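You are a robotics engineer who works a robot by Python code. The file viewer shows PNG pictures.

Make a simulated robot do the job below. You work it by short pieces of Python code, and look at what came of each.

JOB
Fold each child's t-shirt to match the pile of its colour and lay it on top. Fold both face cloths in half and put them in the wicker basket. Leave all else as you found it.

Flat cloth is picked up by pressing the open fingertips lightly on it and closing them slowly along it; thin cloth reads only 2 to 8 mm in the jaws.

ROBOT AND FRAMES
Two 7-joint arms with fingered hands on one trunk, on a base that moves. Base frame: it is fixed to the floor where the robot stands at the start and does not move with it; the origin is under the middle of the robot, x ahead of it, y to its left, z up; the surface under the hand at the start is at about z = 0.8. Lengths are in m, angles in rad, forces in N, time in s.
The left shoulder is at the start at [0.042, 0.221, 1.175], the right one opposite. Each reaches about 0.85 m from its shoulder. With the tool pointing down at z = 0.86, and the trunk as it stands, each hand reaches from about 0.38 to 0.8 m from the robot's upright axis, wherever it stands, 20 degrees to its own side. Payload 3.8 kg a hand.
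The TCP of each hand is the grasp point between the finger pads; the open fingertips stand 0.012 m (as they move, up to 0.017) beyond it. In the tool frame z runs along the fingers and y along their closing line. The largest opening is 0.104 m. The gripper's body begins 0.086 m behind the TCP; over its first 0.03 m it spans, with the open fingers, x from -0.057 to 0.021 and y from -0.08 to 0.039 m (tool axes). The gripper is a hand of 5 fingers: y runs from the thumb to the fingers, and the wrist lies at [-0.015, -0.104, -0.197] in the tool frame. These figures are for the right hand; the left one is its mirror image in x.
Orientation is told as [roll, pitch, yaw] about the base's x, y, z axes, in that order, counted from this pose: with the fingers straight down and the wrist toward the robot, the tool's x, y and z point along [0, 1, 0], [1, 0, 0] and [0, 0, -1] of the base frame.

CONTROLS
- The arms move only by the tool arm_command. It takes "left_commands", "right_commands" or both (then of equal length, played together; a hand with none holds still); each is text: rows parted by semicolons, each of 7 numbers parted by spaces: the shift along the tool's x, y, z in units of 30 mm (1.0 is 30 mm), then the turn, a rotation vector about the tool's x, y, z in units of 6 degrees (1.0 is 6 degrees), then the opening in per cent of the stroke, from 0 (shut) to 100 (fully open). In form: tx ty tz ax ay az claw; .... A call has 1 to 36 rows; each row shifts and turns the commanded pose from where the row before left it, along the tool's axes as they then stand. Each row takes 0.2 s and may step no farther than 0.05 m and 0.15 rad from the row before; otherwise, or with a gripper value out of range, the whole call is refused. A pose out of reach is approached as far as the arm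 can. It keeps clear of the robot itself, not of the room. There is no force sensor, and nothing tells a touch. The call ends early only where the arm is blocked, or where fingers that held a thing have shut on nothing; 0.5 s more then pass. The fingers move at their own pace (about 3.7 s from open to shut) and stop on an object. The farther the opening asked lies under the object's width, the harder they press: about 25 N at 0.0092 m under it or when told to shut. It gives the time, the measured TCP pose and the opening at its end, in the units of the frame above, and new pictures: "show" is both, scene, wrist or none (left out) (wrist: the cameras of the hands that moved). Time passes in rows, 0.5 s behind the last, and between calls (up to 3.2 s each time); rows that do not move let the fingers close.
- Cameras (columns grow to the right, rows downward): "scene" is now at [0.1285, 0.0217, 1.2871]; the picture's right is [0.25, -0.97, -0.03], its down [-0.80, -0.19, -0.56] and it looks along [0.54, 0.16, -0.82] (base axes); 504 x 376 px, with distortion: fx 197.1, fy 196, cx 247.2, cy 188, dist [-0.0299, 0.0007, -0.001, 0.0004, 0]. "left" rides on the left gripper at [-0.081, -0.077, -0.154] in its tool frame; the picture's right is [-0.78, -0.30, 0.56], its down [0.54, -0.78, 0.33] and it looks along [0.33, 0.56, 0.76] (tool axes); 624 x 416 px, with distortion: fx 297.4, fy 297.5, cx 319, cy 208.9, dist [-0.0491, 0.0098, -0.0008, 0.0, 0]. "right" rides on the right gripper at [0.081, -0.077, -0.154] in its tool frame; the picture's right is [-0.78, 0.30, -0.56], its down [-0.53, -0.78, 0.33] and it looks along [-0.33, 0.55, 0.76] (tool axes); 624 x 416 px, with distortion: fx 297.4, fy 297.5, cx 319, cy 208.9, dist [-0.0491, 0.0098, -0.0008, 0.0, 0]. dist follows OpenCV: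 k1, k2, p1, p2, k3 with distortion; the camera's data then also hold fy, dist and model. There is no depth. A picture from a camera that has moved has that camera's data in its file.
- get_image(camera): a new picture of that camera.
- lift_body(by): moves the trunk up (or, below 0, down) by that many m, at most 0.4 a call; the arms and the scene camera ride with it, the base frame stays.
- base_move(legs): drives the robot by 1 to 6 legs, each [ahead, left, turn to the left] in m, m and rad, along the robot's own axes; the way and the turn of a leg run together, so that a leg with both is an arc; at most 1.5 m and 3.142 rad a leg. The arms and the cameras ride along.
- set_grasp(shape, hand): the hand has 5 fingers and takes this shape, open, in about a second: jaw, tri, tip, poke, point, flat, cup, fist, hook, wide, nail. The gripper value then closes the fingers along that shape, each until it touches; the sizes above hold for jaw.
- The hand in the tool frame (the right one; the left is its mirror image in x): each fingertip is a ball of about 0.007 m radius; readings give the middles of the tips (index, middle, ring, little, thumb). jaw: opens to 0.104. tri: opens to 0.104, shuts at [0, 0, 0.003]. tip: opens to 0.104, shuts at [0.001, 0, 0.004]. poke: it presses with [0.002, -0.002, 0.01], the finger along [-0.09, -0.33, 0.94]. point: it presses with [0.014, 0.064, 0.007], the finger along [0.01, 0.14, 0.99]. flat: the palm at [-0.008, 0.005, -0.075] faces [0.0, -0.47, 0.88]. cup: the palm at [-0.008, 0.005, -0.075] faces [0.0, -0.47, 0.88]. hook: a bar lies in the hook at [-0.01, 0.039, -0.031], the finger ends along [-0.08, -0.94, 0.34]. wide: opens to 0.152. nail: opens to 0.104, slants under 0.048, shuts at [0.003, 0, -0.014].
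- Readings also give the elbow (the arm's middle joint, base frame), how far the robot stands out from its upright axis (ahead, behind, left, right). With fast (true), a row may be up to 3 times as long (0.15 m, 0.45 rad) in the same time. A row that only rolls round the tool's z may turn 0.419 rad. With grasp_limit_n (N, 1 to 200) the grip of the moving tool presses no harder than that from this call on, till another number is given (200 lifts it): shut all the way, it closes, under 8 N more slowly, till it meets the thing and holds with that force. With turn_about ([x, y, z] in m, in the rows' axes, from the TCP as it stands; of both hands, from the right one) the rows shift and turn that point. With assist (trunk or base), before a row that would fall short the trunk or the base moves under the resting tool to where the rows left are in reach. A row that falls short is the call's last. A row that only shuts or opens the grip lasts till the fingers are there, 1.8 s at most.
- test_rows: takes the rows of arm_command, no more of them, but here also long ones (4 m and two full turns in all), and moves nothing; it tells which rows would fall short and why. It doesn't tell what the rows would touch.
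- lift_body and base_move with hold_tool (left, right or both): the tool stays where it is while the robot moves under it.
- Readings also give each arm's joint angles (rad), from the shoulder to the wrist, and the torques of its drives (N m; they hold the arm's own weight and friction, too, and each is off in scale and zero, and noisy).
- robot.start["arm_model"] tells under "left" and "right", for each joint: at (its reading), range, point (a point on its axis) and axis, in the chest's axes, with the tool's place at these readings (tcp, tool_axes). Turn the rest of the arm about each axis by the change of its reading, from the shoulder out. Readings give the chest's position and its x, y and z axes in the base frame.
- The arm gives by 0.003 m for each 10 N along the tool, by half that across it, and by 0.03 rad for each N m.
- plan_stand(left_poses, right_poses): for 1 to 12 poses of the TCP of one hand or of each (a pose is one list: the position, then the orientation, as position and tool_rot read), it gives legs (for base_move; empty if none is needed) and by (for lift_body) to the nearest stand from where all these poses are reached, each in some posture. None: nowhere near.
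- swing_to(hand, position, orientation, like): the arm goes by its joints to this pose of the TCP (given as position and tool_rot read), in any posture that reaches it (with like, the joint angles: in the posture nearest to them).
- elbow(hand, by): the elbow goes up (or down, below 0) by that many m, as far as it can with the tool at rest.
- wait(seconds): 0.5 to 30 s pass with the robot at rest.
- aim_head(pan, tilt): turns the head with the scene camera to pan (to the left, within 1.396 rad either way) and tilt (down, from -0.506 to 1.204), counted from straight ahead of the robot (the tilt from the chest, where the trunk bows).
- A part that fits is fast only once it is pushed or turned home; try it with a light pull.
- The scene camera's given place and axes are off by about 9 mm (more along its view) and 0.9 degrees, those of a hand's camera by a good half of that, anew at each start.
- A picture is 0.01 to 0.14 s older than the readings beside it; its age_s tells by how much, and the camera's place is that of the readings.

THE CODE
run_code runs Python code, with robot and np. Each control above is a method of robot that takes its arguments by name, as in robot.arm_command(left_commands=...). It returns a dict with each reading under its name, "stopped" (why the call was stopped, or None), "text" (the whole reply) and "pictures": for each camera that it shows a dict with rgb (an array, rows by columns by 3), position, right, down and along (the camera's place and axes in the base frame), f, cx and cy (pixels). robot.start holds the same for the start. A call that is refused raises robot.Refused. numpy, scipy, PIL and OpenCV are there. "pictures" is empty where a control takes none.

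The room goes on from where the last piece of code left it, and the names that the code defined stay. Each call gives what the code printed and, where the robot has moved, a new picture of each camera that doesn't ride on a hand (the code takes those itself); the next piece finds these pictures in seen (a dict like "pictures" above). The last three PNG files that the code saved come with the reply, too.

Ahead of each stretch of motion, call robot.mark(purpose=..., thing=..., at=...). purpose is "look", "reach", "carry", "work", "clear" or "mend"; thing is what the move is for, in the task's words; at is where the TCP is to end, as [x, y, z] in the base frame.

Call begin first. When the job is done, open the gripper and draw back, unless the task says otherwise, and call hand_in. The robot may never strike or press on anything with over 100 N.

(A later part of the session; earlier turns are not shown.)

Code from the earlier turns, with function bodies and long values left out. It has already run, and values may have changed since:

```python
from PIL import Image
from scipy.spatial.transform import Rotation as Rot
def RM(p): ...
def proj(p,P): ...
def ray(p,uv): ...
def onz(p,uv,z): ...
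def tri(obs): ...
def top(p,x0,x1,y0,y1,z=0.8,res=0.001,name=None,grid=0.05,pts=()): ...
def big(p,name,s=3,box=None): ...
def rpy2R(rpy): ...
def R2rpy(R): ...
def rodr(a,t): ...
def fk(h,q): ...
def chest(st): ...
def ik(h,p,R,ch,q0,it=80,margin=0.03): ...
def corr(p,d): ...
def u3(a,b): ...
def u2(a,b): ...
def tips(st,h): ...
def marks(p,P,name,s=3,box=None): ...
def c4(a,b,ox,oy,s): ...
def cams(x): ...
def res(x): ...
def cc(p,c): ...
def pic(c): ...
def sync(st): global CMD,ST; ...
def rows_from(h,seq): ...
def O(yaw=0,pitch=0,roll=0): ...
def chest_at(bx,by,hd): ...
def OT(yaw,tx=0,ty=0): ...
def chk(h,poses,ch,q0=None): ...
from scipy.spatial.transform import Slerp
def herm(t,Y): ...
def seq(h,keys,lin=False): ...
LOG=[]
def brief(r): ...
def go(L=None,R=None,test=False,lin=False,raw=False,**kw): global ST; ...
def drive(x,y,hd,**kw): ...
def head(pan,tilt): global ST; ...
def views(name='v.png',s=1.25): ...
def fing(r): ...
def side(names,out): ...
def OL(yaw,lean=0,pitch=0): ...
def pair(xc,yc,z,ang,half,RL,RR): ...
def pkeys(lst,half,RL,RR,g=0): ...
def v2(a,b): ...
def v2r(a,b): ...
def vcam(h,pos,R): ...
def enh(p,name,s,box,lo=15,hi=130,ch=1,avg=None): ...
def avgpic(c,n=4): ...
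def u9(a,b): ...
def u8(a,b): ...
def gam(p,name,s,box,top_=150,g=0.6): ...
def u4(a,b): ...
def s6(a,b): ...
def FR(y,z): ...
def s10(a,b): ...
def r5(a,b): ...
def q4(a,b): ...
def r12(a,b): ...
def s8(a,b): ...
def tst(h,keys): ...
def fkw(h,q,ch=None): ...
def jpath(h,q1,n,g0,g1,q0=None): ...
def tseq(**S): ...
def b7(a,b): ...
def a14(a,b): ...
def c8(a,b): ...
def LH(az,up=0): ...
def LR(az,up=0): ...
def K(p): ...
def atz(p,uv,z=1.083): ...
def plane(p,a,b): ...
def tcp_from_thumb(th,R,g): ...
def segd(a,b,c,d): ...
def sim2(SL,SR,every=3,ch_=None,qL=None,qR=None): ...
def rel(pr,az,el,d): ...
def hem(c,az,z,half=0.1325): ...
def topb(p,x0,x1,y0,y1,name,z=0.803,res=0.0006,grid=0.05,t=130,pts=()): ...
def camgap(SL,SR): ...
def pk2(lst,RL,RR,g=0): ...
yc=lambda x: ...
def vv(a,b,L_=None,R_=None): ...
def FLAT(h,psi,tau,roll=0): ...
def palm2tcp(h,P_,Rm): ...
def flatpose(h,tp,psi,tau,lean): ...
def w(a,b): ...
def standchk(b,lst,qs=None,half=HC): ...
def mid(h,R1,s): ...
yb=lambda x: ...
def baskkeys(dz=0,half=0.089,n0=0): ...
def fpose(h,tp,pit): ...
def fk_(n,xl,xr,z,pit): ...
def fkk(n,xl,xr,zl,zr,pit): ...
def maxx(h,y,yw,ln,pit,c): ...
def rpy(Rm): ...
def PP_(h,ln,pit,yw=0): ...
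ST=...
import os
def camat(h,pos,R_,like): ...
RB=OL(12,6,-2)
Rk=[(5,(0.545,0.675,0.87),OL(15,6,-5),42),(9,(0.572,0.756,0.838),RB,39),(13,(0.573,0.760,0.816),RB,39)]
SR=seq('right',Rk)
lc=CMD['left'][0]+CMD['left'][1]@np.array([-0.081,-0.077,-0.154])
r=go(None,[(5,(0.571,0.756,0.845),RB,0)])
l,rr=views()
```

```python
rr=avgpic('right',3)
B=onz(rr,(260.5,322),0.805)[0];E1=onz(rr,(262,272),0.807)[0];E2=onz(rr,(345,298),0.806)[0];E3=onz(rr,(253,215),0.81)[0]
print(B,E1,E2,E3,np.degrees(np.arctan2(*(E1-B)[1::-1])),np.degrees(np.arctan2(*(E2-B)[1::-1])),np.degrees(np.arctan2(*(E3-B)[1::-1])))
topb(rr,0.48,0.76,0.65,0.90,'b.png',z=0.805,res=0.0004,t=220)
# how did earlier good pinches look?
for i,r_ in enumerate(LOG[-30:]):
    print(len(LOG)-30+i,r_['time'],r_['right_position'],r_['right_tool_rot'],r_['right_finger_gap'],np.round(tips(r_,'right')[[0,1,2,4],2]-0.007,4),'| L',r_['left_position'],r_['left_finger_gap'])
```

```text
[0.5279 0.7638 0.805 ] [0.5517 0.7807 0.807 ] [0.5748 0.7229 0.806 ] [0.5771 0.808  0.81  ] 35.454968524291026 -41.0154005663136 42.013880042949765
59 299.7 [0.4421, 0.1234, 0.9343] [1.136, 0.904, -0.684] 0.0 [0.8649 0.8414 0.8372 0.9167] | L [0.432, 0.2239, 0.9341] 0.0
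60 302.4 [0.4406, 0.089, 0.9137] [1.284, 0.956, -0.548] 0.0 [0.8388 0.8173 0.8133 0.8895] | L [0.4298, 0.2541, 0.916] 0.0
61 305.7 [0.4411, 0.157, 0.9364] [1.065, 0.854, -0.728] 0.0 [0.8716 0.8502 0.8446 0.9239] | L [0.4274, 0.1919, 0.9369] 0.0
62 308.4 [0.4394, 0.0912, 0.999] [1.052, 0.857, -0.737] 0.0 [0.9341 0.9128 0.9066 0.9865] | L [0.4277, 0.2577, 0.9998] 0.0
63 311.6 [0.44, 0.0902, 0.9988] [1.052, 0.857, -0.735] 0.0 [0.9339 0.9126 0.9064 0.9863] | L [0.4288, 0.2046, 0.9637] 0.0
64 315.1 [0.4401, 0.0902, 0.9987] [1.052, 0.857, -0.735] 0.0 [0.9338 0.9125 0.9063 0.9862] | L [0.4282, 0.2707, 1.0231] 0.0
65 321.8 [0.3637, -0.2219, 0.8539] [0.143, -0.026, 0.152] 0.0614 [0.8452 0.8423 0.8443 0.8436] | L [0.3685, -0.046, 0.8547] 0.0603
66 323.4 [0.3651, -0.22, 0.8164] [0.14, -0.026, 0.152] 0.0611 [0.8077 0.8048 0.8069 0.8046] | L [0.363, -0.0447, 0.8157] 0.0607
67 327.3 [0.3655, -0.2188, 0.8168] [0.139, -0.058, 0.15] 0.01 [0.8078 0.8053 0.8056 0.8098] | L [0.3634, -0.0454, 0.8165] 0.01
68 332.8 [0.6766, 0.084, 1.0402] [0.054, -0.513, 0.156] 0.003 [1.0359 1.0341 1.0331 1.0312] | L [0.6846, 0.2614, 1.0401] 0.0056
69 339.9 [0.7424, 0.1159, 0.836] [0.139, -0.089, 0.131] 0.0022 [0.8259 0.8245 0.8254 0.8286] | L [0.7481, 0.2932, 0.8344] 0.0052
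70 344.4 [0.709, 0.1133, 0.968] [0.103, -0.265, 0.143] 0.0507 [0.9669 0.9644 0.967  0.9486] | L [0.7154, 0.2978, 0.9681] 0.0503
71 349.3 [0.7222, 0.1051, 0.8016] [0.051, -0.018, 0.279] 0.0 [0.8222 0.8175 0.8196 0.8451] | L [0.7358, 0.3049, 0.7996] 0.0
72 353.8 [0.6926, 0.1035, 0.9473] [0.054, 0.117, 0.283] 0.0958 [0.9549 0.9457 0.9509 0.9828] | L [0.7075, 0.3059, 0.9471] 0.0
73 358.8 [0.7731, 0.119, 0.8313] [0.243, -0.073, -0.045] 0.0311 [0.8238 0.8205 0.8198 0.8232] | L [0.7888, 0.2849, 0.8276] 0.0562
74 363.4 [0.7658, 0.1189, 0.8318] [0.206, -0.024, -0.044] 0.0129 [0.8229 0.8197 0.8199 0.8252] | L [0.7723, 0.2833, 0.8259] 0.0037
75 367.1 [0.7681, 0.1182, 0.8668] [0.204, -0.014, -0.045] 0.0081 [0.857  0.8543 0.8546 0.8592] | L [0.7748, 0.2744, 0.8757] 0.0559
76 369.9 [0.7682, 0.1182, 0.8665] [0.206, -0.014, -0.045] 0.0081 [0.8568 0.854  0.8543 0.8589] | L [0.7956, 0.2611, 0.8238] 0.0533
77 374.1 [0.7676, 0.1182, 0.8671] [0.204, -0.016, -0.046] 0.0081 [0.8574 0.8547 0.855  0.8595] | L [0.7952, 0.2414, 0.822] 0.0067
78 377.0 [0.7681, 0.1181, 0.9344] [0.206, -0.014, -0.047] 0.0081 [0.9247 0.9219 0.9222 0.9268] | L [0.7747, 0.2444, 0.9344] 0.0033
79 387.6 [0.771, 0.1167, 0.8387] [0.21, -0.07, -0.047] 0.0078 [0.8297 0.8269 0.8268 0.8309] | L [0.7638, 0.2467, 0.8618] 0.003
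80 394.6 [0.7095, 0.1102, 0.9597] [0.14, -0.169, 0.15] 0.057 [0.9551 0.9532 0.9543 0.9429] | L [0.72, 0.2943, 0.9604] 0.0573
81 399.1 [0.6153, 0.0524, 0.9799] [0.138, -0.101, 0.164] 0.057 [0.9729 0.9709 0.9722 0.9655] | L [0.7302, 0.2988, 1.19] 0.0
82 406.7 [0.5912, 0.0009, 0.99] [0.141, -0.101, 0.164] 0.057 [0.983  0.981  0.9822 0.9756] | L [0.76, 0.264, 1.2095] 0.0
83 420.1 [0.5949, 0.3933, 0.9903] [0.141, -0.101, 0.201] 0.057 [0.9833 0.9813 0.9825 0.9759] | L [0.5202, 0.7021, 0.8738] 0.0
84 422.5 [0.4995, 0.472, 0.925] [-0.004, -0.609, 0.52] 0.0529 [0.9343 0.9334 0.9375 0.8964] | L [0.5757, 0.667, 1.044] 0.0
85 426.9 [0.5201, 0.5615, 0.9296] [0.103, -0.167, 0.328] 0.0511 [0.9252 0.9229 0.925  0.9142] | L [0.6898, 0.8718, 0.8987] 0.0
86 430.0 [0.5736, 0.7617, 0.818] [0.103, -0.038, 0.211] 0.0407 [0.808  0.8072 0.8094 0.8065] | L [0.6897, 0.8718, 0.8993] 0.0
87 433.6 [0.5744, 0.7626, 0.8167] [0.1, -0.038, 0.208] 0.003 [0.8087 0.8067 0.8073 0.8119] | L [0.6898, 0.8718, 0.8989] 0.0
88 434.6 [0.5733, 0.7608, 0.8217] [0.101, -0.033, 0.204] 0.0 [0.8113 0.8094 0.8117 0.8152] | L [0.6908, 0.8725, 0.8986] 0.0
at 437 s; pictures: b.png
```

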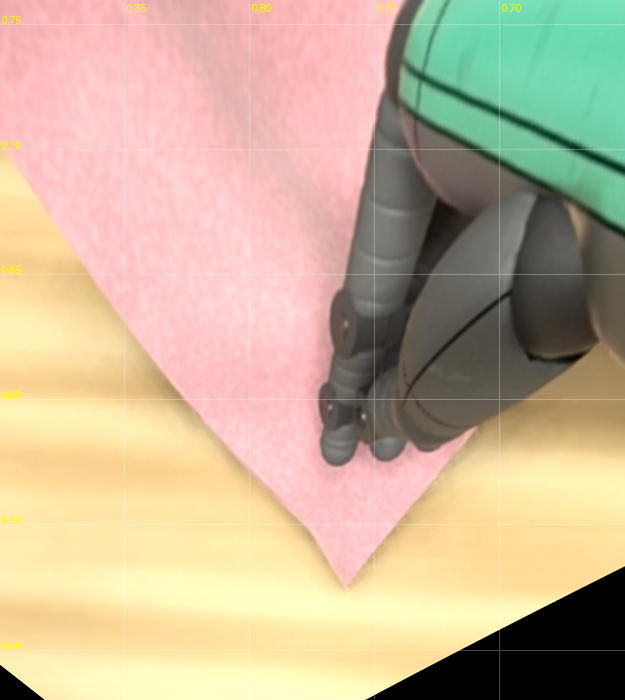

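```python
RB=OL(41,7,-4)
robot.mark(purpose='mend',thing='pink face cloth',at=[0.577,0.781,0.813])
Rk=[(3,(0.573,0.765,0.836),mid('right',RB,0.3),15),(10,(0.577,0.780,0.836),RB,55),(12,None,None,55),(16,(0.577,0.780,0.8135),RB,55)]
Lk=[(10,(0.687,0.866,0.885),OL(5,-6,-5),0)]
r=go(Lk,Rk)
fing(r)
l,rr=views()
gam(rr,'a.png',4,(200,140,420,400),200,0.8)
```

```text
t 441.3 stopped: None chest z 1.1813
  left [0.687  0.8664 0.8857] err mm [0.  0.4 0.7] rot err [-0.002  0.003 -0.001] gap 0.0 tipz [0.8754 0.8714 0.8751 0.8747] elbow [0.278, 1.0229, 1.1669]
  right [0.5768 0.7803 0.8176] err mm [-0.2  0.3  4.1] rot err [ 0.    -0.001  0.001] gap 0.0566 tipz [0.8095 0.8079 0.8093 0.8055] elbow [0.3418, 0.4041, 1.0839]
[[-0.0052, 0.0008, 0.004], [0.0146, 0.0055, 0.0063], [0.0277, -0.001, 0.0006], [0.0426, 0.0031, -0.012], [0.0013, -0.0029, 0.0037]]
[[0.0061, 0.0351, 0.0043], [-0.0109, 0.0355, 0.0039], [-0.0279, 0.0364, 0.0005], [-0.0427, 0.0374, -0.013], [0.0006, -0.0364, 0.0027]]
[19.54, 0.02, 6.36, -0.68, -0.28, 0.77, 0.0]
[14.2, -2.33, 5.16, 0.33, 0.1, 0.04, -0.13]
at 441 s; pictures: scene, v.png, a.png
```

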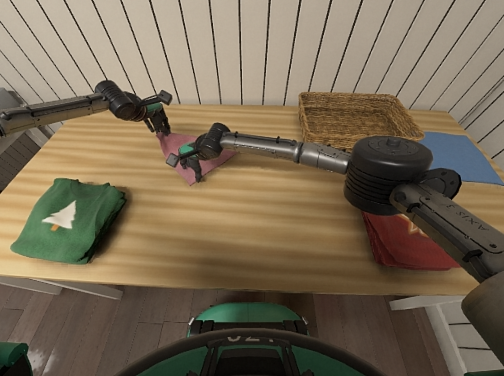

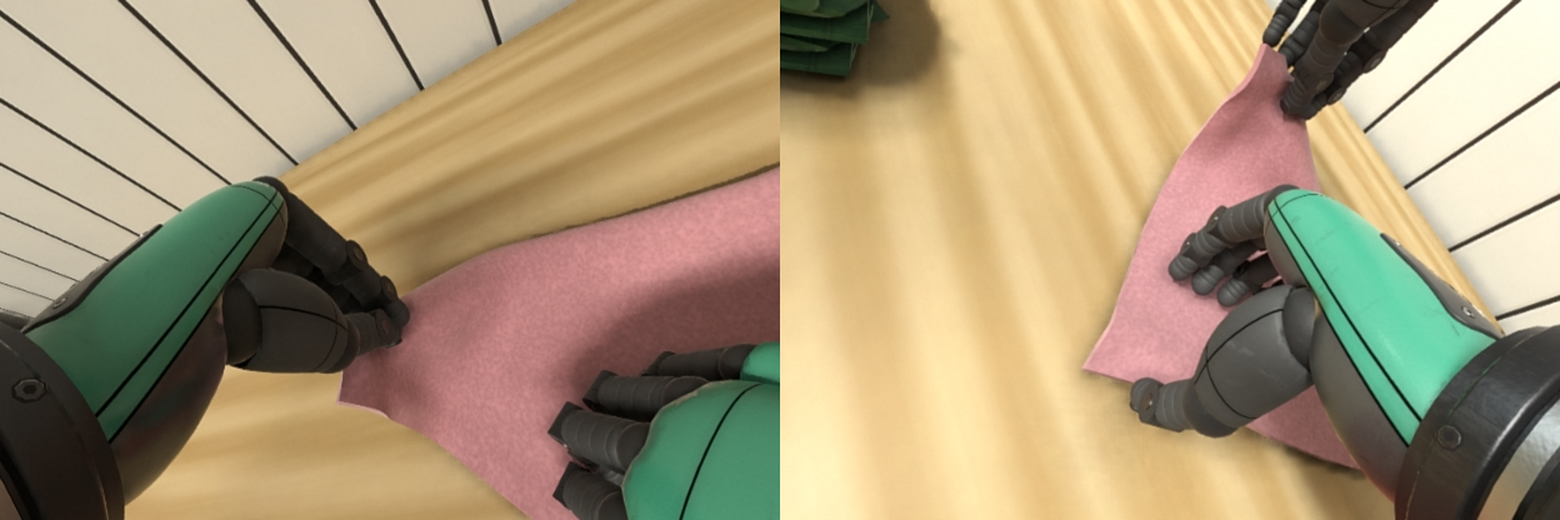

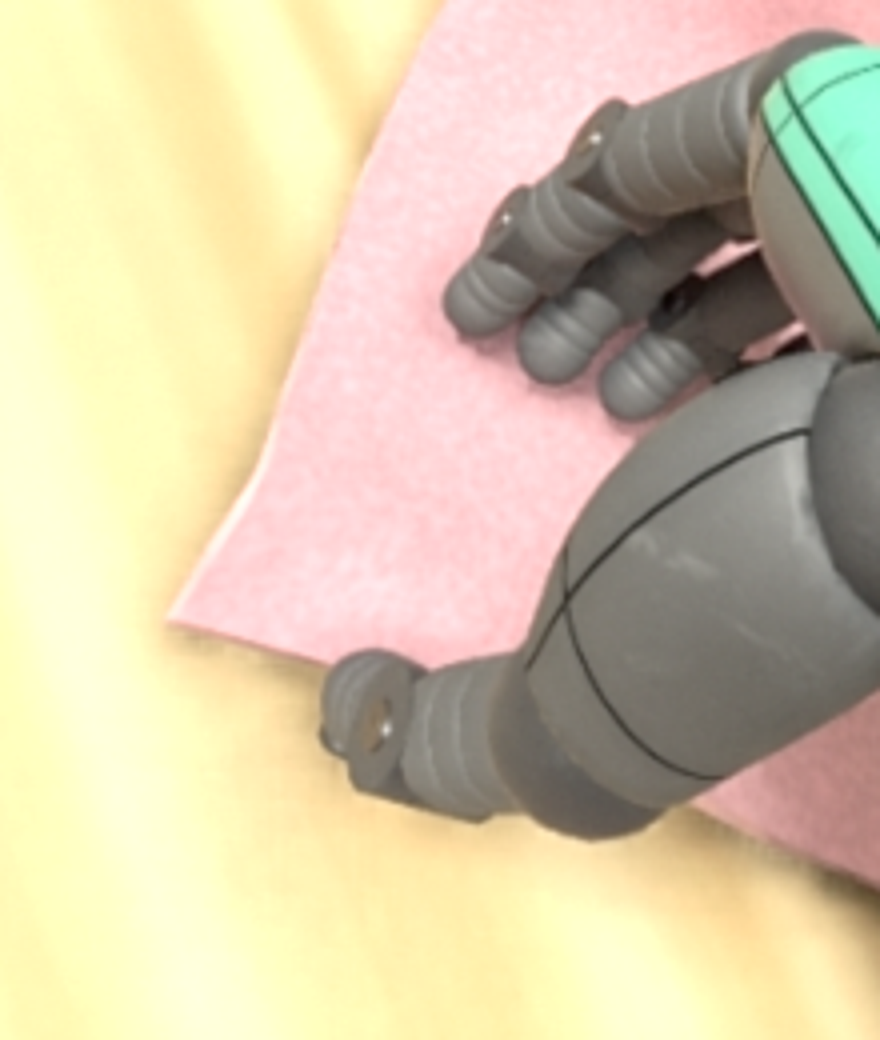

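```python
rr=avgpic('right',3)
T_=tips(ST,'right');print(T_)
topb(rr,0.50,0.70,0.68,0.88,'b.png',z=0.805,res=0.0003,t=220,pts=[t[:2] for t in T_[[0,1,2,4]]])
print(onz(rr,(242.5,295.5),0.805))
gam(rr,'a.png',5,(340,0,500,140),130,0.6)
```

```text
[[0.5993 0.8082 0.8165]
 [0.6107 0.7957 0.8149]
 [0.6226 0.7831 0.8163]
 [0.6333 0.7708 0.8279]
 [0.5488 0.7575 0.8125]]
[[0.5306 0.7792 0.805 ]]
at 441 s; pictures: b.png, a.png
```

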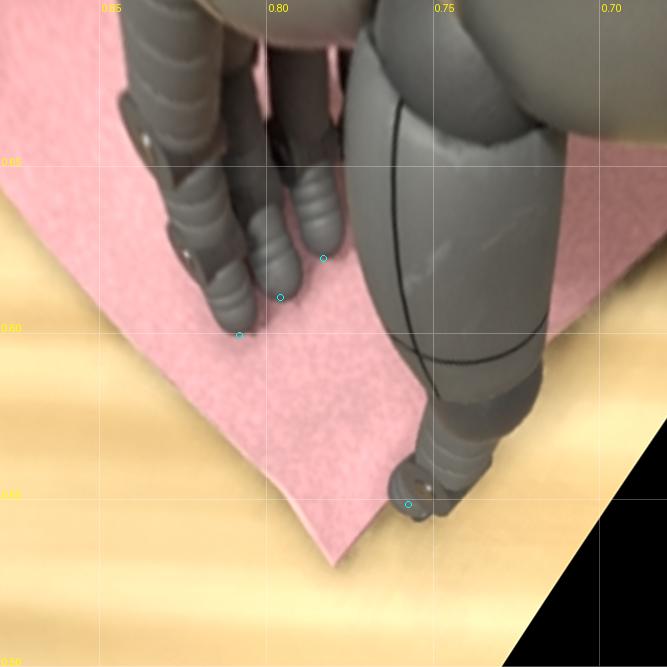

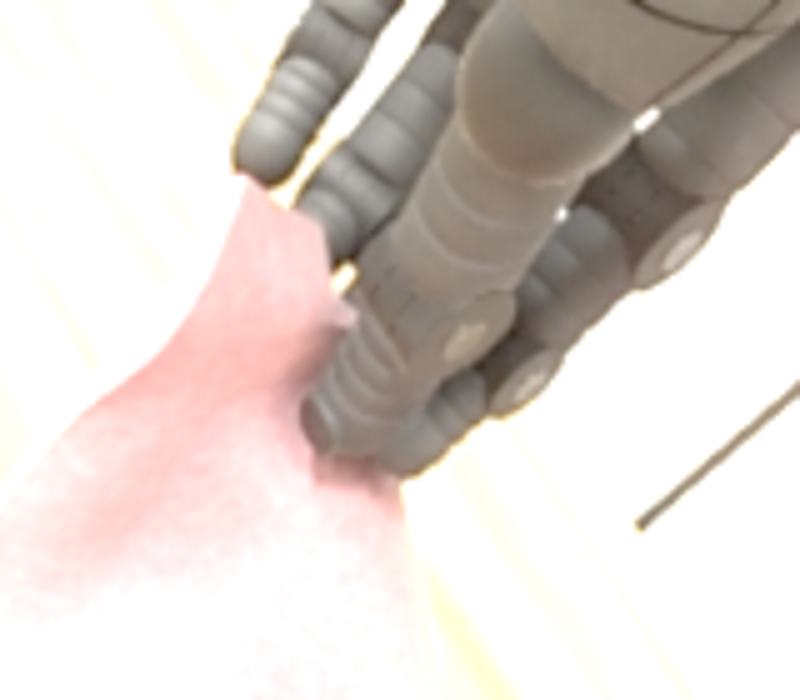

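```python
robot.mark(purpose='mend',thing='pink face cloth',at=[0.584,0.798,0.813])
Rk=[(2,(0.578,0.782,0.829),RB,55),(4,(0.5835,0.798,0.829),RB,55),(7,(0.584,0.7985,0.8135),RB,55)]
r=go(None,Rk,lin=True)
rr=avgpic('right',2);T_=tips(ST,'right')
topb(rr,0.50,0.70,0.68,0.88,'b.png',z=0.806,res=0.0003,t=220,pts=[t[:2] for t in T_[[0,1,2,4]]])
# close only if the thumb is on the cloth: test the colour just beside the thumb's contact
def pinkat(p,P):
    u_,v_=proj(p,P)[0];c_=p['rgb'][int(round(v_))-1:int(round(v_))+2,int(round(u_))-1:int(round(u_))+2].reshape(-1,3).mean(0);return c_,c_[2]/c_[1]
print(pinkat(rr,T_[4]+np.array([-0.011,0.008,-0.007])))
```

```text
t 443.2 stopped: None chest z 1.1817
  left [0.6866 0.8659 0.8862] err mm [-0.4 -0.1  1.2] rot err [-0.002  0.002 -0.002] gap 0.0 tipz [0.8759 0.8719 0.8756 0.8751] elbow [0.278, 1.0229, 1.1669]
  right [0.5836 0.7986 0.8195] err mm [-0.4  0.1  6. ] rot err [0.001 0.003 0.002] gap 0.0577 tipz [0.8114 0.8097 0.811  0.8074] elbow [0.3379, 0.43, 1.083]
(array([216.3333, 154.3333, 156.4444]), np.float64(1.013678905687545))
at 443 s; pictures: scene, b.png
```

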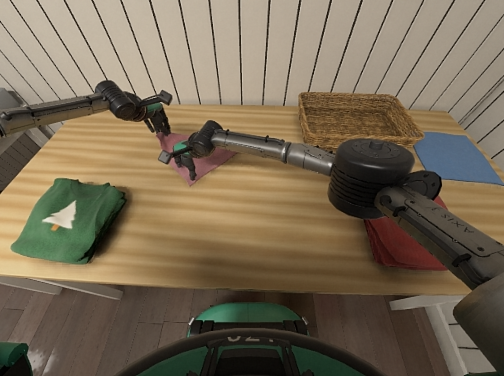

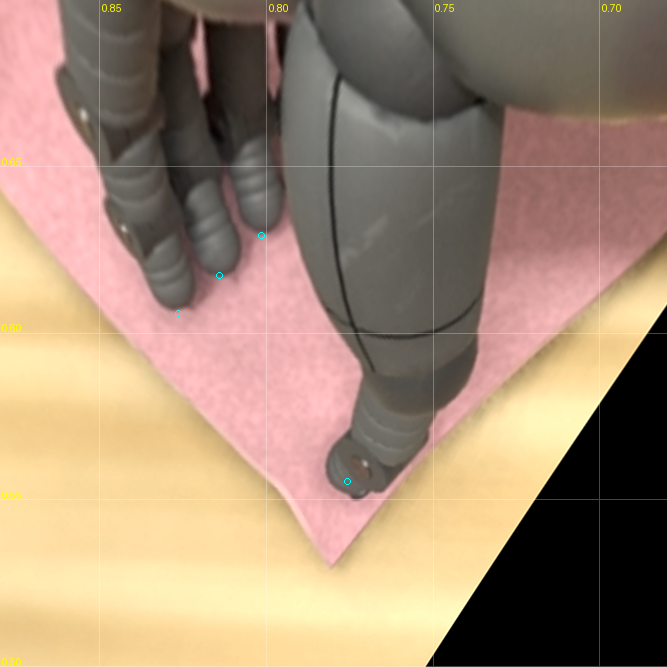

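```python
robot.mark(purpose='mend',thing='pink face cloth',at=[0.584,0.798,0.814])
RB=OL(41,6,-2)
r=go(None,[(2,(0.584,0.7985,0.8142),RB,55),(17,(0.584,0.7985,0.8140),OL(41,6,-3),0),(19,None,None,0)],lin=True)
fing(r)
l,rr=views()
gam(rr,'a.png',4,(200,140,420,400),200,0.8)
```

```text
t 447.3 stopped: None chest z 1.1815
  left [0.6871 0.8661 0.8856] err mm [0.1 0.1 0.6] rot err [-0.001  0.003 -0.   ] gap 0.0 tipz [0.8753 0.8713 0.875  0.8746] elbow [0.278, 1.0229, 1.1669]
  right [0.5845 0.7992 0.8176] err mm [0.5 0.7 3.6] rot err [-0.    -0.003  0.004] gap 0.01 tipz [0.8081 0.8067 0.808  0.8127] elbow [0.3379, 0.4351, 1.0839]
[[-0.0052, 0.0008, 0.004], [0.0146, 0.0055, 0.0063], [0.0277, -0.001, 0.0006], [0.0426, 0.0031, -0.012], [0.0013, -0.0029, 0.0037]]
[[0.0059, 0.0137, 0.0039], [-0.0116, 0.0128, 0.0034], [-0.0281, 0.0104, 0.0003], [-0.0427, 0.0098, -0.012], [0.002, 0.0001, -0.0019]]
[20.36, 0.64, 6.59, -0.96, -0.33, 0.78, -0.03]
[14.23, -2.25, 4.59, -0.01, 0.03, -0.2, -0.05]
at 447 s; pictures: scene, v.png, a.png
```

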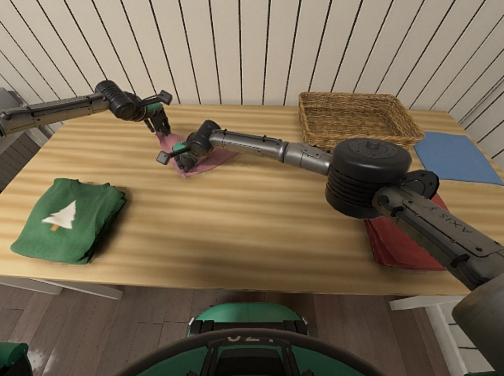

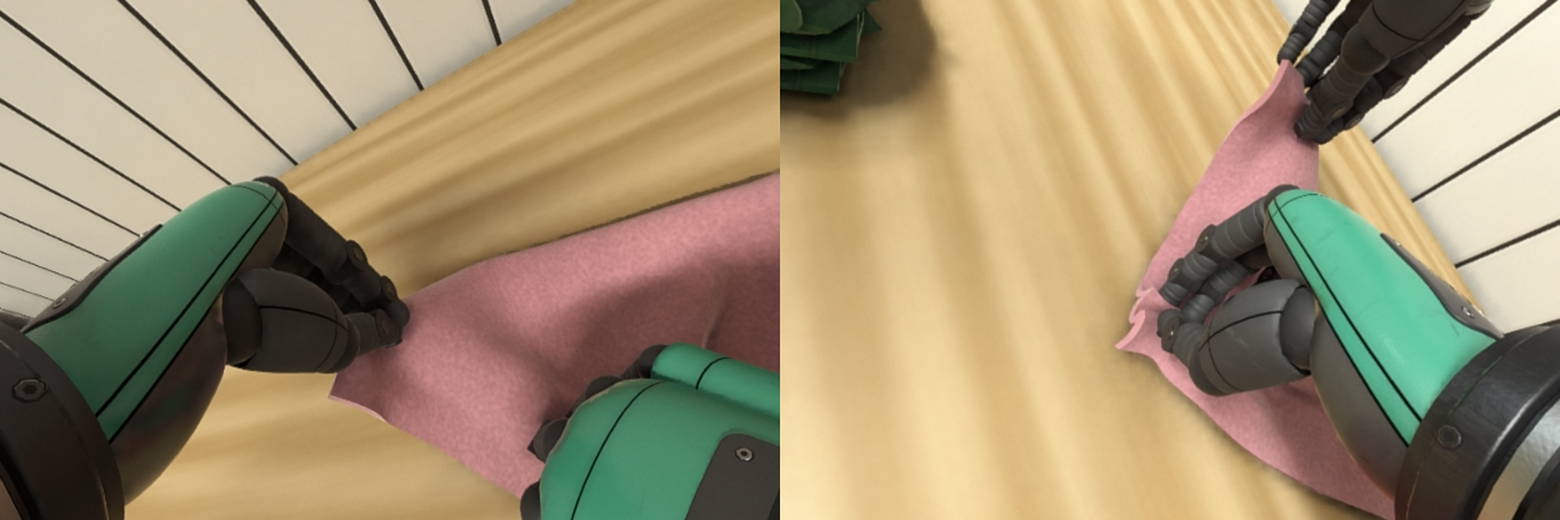

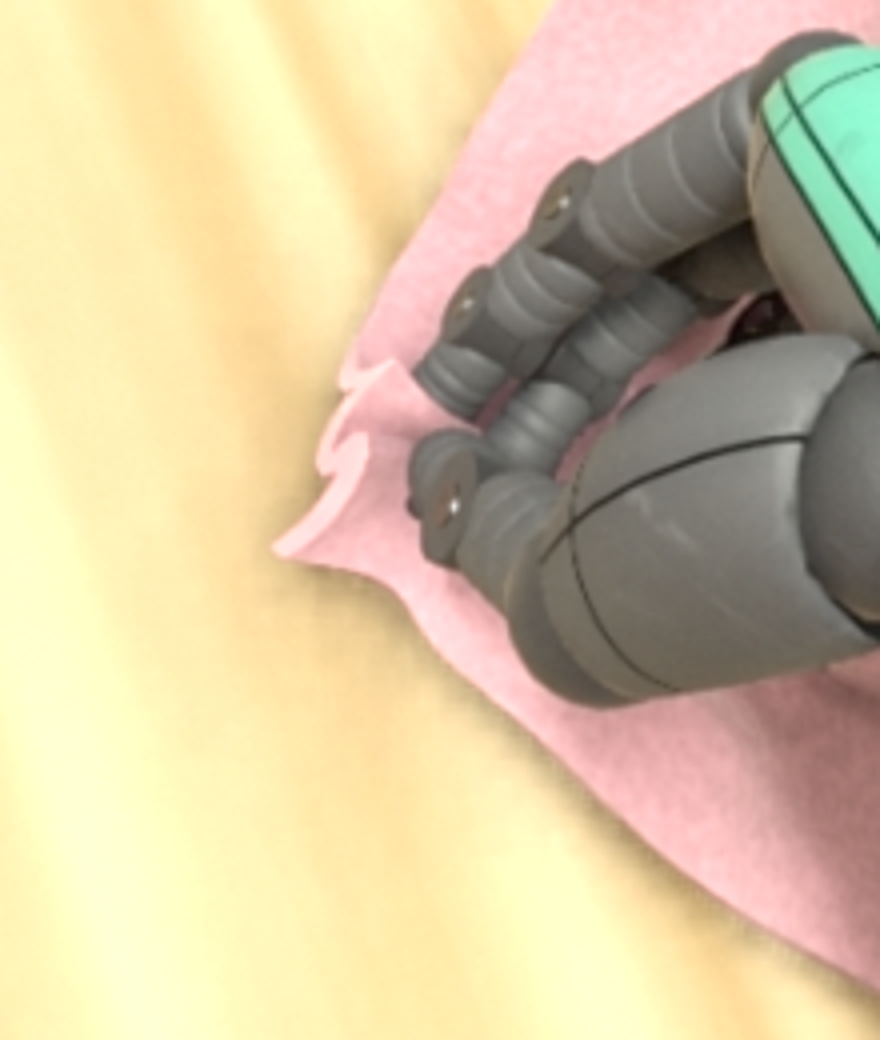

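```python
from scipy.interpolate import PchipInterpolator as PC
def twoline(keys,gL=0,gR=0):
    "keys: (row, centre, angle right->left deg, elevation deg, dist, RL, RR)"
    pl,pr=CMD['left'][0],CMD['right'][0];d=pl-pr
    k0=(0,(pl+pr)/2,np.degrees(np.arctan2(d[1],d[0])),np.degrees(np.arcsin(d[2]/np.linalg.norm(d))),np.linalg.norm(d),CMD['left'][1],CMD['right'][1])
    ks=[k0]+list(keys);T=[k[0] for k in ks];n=np.arange(1,T[-1]+1)
    c=herm(T,np.array([k[1] for k in ks],float))(n)
    a,e,D=[PC(T,[k[i] for k in ks])(n) for i in (2,3,4)]
    a=np.radians(a);e=np.radians(e);dv=np.c_[np.cos(e)*np.cos(a),np.cos(e)*np.sin(a),np.sin(e)]*D[:,None]/2
    RL_=Slerp(T,Rot.from_matrix(np.array([k[5] for k in ks])))(n).as_matrix();RR_=Slerp(T,Rot.from_matrix(np.array([k[6] for k in ks])))(n).as_matrix()
    return [(c[i]+dv[i],RL_[i],gL) for i in range(len(n))],[(c[i]-dv[i],RR_[i],gR) for i in range(len(n))]
SL,SR=twoline([(4,(0.636,0.828,0.895),42,22,0.145,OL(2,-6,-6),OL(41,6,-4)),(10,(0.67,0.76,1.0),70,8,0.152,OL(-8,-6,-14),OL(41,6,-14)),(17,(0.755,0.635,1.10),90,0,0.156,OL(-15,-6,-28),OL(38,6,-28))])
print(camgap(SL,SR));sim2(SL,SR)
go(SL,SR,raw=True,test=True)
```

```text
[0.14 0.14 0.14 0.13 0.13 0.13 0.13 0.13 0.13 0.13 0.13 0.14 0.14 0.14 0.15 0.15 0.16]
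3 d 0.144 clr 0.14 L [ 1.7  0.9 -1.9  1.4  1.1 -0.7  0.9] 0.000 R [ 1.4 -0.  -1.6  1.1  1.1 -0.7  0.6] 0.000 wL [0.56 0.9  1.09] wR [0.52 0.68 1.04]
6 d 0.147 clr 0.15 L [ 1.8  0.9 -1.8  1.5  1.2 -0.7  0.8] 0.000 R [ 1.5  0.1 -1.6  1.2  1.1 -0.7  0.6] 0.000 wL [0.55 0.91 1.13] wR [0.52 0.65 1.09]
9 d 0.151 clr 0.15 L [ 1.8  0.9 -1.8  1.5  1.2 -0.7  0.7] 0.000 R [ 1.5  0.3 -1.5  1.3  1.2 -0.7  0.5] 0.000 wL [0.55 0.89 1.16] wR [0.54 0.59 1.14]
12 d 0.153 clr 0.15 L [ 1.9  0.9 -1.8  1.5  1.2 -0.6  0.8] 0.000 R [ 1.6  0.4 -1.4  1.3  1.3 -0.7  0.3] 0.000 wL [0.56 0.86 1.19] wR [0.57 0.52 1.18]
15 d 0.155 clr 0.16 L [ 1.9  0.7 -1.7  1.4  1.1 -0.6  0.8] 0.000 R [ 1.6  0.5 -1.3  1.1  1.5 -0.7  0. ] 0.000 wL [0.58 0.81 1.22] wR [0.61 0.45 1.21]
17 d 0.156 clr 0.16 L [ 1.9  0.6 -1.7  1.3  1.  -0.6  0.9] 0.000 R [ 1.6  0.5 -1.3  1.1  1.6 -0.7 -0.1] 0.000 wL [0.58 0.79 1.22] wR [0.63 0.42 1.22]
in reach
at 447 s; pictures: scene
```

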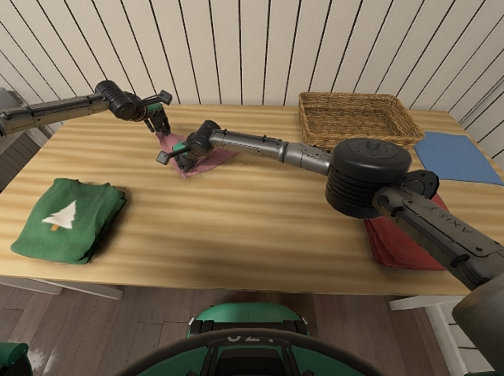

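```python
robot.mark(purpose='mend',thing='pink face cloth',at=[0.755,0.635,1.10])
r=go(SL,SR,raw=True)
l,rr=views()
p=avgpic('scene',3);gam(p,'a.png',5,(150,0,350,160),190,0.8)
```

```text
t 451.3 stopped: None chest z 1.1809
  left [0.7554 0.7114 1.1013] err mm [ 0.4 -1.6  1.3] rot err [-0.     0.001  0.   ] gap 0.0 tipz [1.0927 1.0898 1.0904 1.0904] elbow [0.3132, 0.972, 1.2191]
  right [0.7542 0.557  1.1006] err mm [-0.8  0.   0.6] rot err [-0.002 -0.     0.003] gap 0.003 tipz [1.0962 1.0934 1.0923 1.0975] elbow [0.3381, 0.2731, 1.1639]
at 452 s; pictures: scene, v.png, a.png
```

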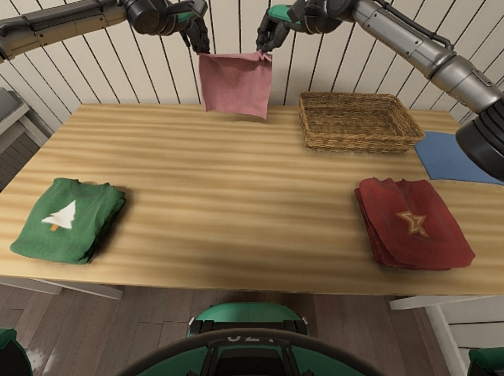

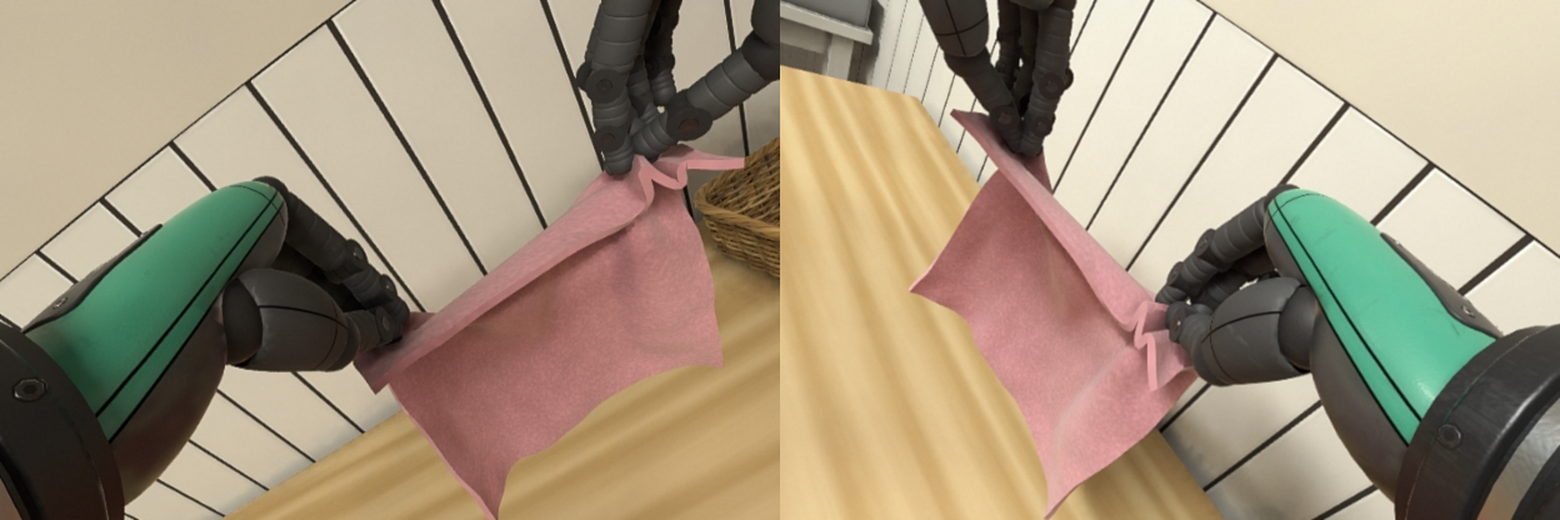

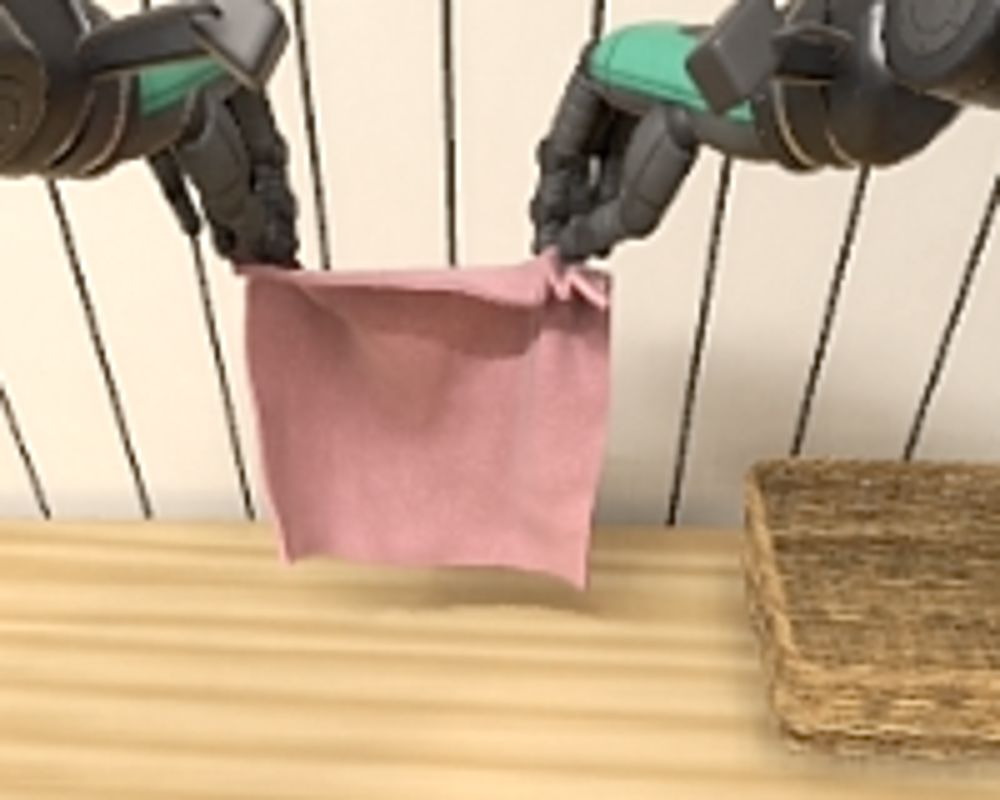

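```python
for i in (70,76,77,78,79,80,81): print(i,LOG[i]['left_finger_gap'],LOG[i]['left_fingertips'])
print(ST['left_fingertips'],ST['right_fingertips'])
rr=avgpic('right',5);l=avgpic('left',5)
gam(rr,'a.png',7,(125,30,255,170),120,0.6)
gam(l,'b.png',7,(250,200,380,330),120,0.6)
marks(rr,tips(ST,'left'),'c.png',s=6,box=(125,30,255,170))
```

```text
70 0.0503 [[-0.0063, 0.0328, 0.0043], [0.0109, 0.033, 0.0042], [0.0279, 0.0325, -0.0007], [0.0417, 0.0351, -0.0125], [-0.0005, -0.0338, 0.0022]]
76 0.0533 [[-0.0061, 0.0326, 0.0041], [0.0108, 0.0338, 0.0035], [0.0272, 0.0341, 0.0001], [0.0424, 0.0356, -0.0119], [0.0009, -0.0338, 0.0029]]
77 0.0067 [[-0.0053, 0.0114, 0.0034], [0.0112, 0.0089, 0.0031], [0.0272, 0.0064, 0.0005], [0.0421, 0.0076, -0.0119], [-0.0012, -0.004, -0.0003]]
78 0.0033 [[-0.002, 0.0126, 0.0054], [0.0106, 0.0071, 0.003], [0.0271, 0.0037, 0.0003], [0.0415, 0.0053, -0.0125], [0.0006, -0.0026, 0.001]]
79 0.003 [[-0.002, 0.0126, 0.0054], [0.0106, 0.0071, 0.003], [0.0271, 0.0037, 0.0003], [0.0415, 0.0053, -0.0125], [0.0004, -0.0035, 0.0008]]
80 0.0573 [[-0.0066, 0.0342, 0.004], [0.0108, 0.037, 0.0037], [0.0278, 0.0362, 0.0004], [0.0426, 0.0395, -0.012], [-0.0001, -0.0368, 0.0039]]
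81 0.0 [[-0.0052, 0.0008, 0.004], [0.0142, 0.0064, 0.0057], [0.0277, -0.001, 0.0006], [0.0426, 0.0031, -0.012], [0.0013, -0.0029, 0.0037]]
[[-0.0062, 0.003, 0.0042], [0.0146, 0.0055, 0.0063], [0.0277, -0.001, 0.0006], [0.0426, 0.0031, -0.012], [0.001, -0.0025, 0.003]] [[0.0062, 0.0132, 0.0048], [-0.0111, 0.0038, 0.0009], [-0.0273, 0.0048, 0.0008], [-0.0423, 0.0056, -0.0125], [-0.0009, 0.0047, -0.002]]
at 455 s; pictures: a.png, b.png, c.png
```

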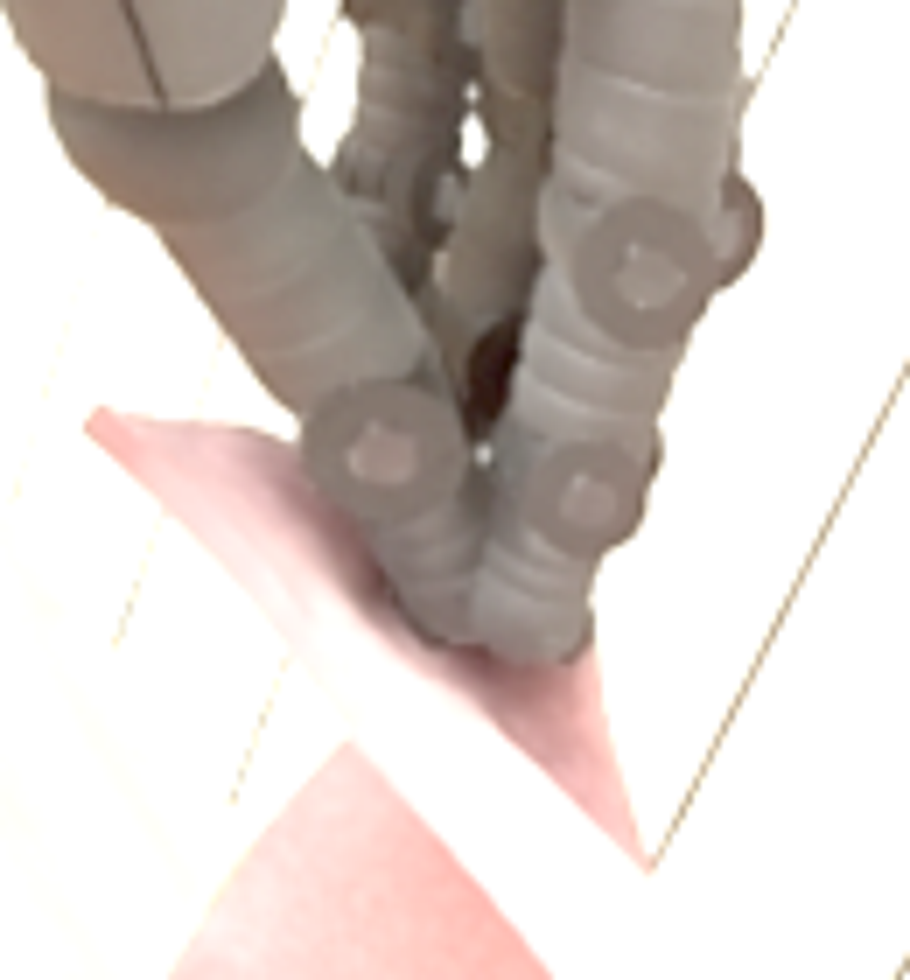

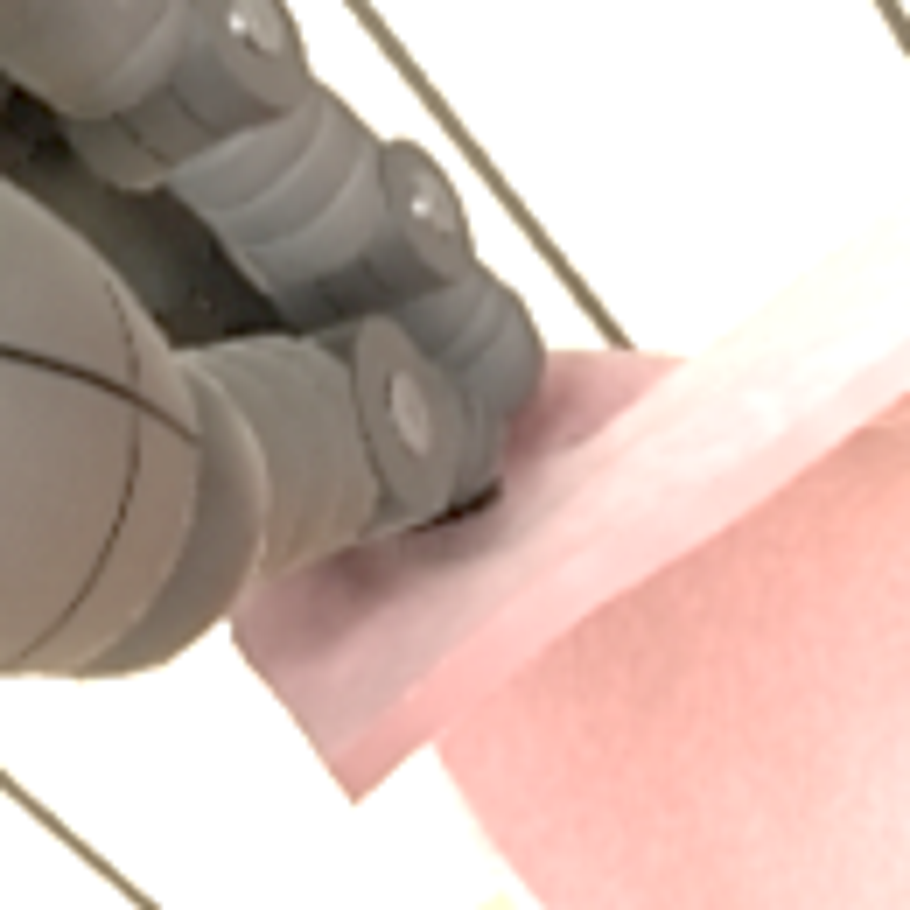

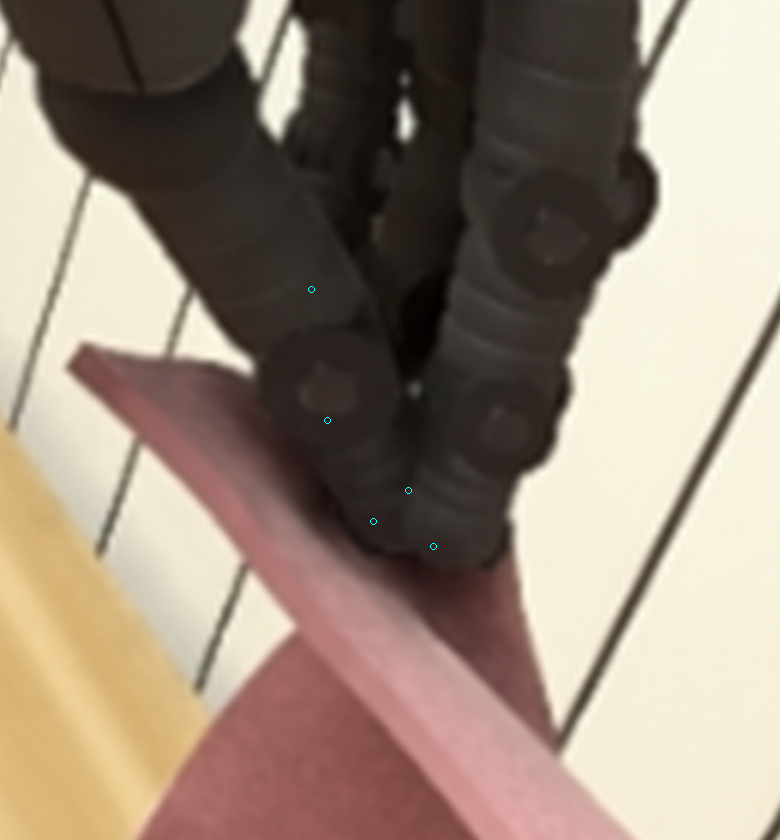

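```python
SL,SR=twoline([(4,(0.775,0.63,1.04),90,0,0.157,OL(-15,-6,-29),OL(38,6,-29)),(9,(0.715,0.625,0.97),90,0,0.158,OL(-14,-6,-24),OL(38,6,-24)),(15,(0.615,0.62,0.885),90,0,0.158,OL(-13,-6,-15),OL(38,6,-14)),(20,(0.53,0.62,0.838),90,0,0.158,OL(-12,-6,-8),OL(38,6,-6)),(23,(0.508,0.62,0.824),90,0,0.158,OL(-12,-6,-4),OL(38,6,-3))])
print(camgap(SL,SR))
robot.mark(purpose='mend',thing='pink face cloth',at=[0.508,0.62,0.824])
r=go(SL,SR,raw=True)
l,rr=views()
p=avgpic('scene',3);gam(p,'a.png',5,(150,90,350,250),190,0.8)
```

```text
[0.16 0.16 0.16 0.16 0.16 0.16 0.15 0.15 0.15 0.15 0.15 0.14 0.14 0.14 0.13 0.13 0.13 0.13 0.12 0.12 0.12 0.12 0.11]
t 459.7 stopped: None chest z 1.1802
  left [0.5094 0.6974 0.8247] err mm [ 1.4 -1.6  0.7] rot err [-0.002 -0.005  0.003] gap 0.0 tipz [0.8144 0.8103 0.8141 0.8144] elbow [0.2602, 1.034, 1.1201]
  right [0.5087 0.5425 0.8245] err mm [0.7 1.5 0.5] rot err [ 0.004 -0.002 -0.002] gap 0.003 tipz [0.8141 0.815  0.8141 0.8201] elbow [0.2579, 0.1781, 1.086]
at 460 s; pictures: scene, v.png, a.png
```

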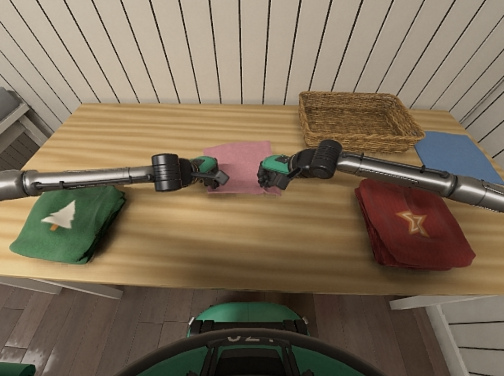

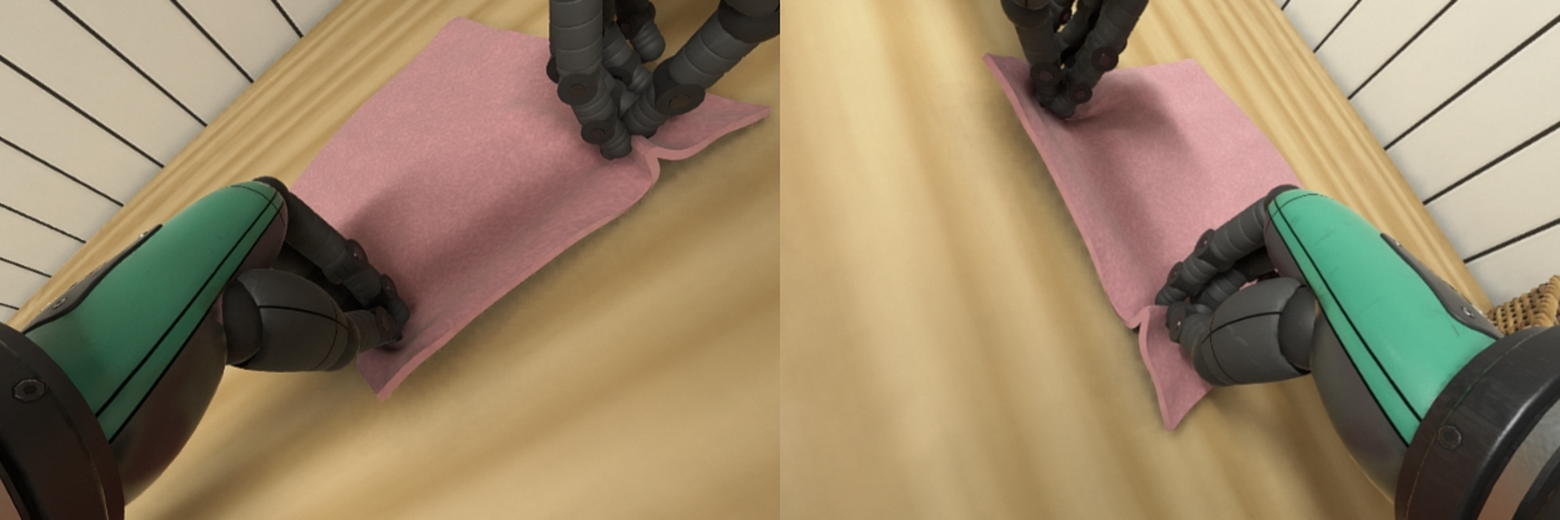

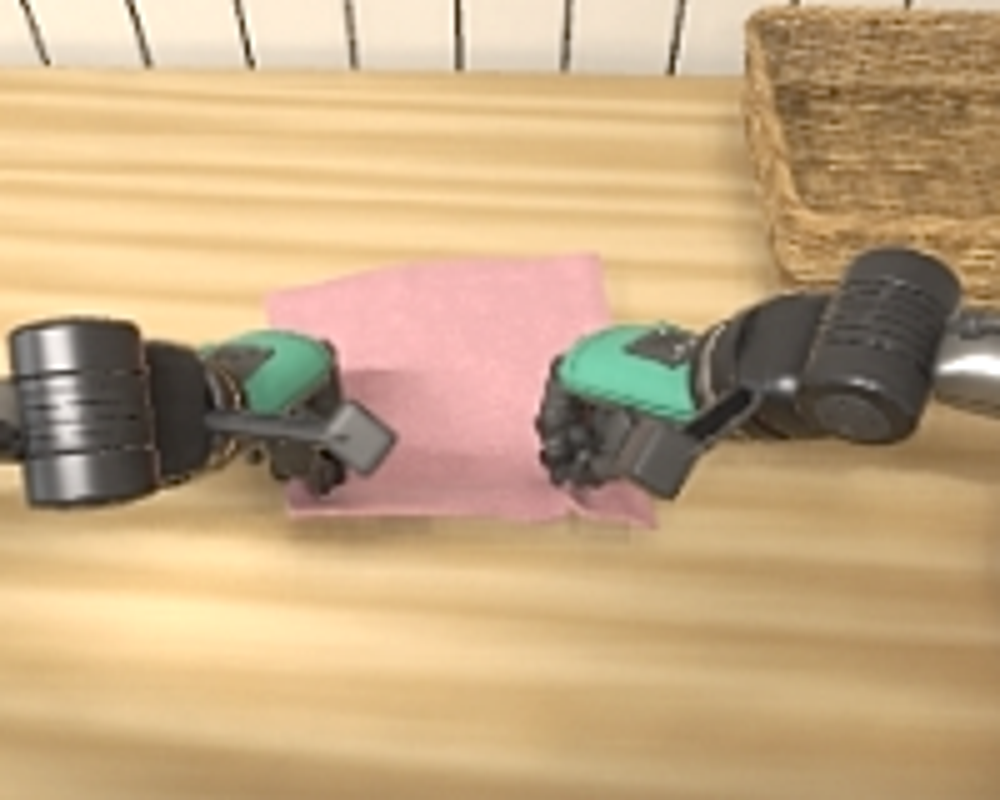

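```python
rr=avgpic('right',4);l=avgpic('left',4);p=avgpic('scene',5)
topb(p,0.44,0.80,0.44,0.80,'a.png',z=0.808,res=0.0006,t=200)
topb(rr,0.44,0.80,0.44,0.80,'b.png',z=0.808,res=0.0006,t=220)
topb(l,0.44,0.80,0.44,0.80,'c.png',z=0.808,res=0.0006,t=220)
side(['a.png','b.png','c.png'],'d.png')
gam(rr,'a.png',5,(240,20,440,170),220,0.9)
gam(l,'b.png',5,(220,0,460,170),220,0.9)
os.utime('d.png')
Image.open('d.png').save('e.png')
```

```text
at 460 s; pictures: b.png, d.png, e.png
```

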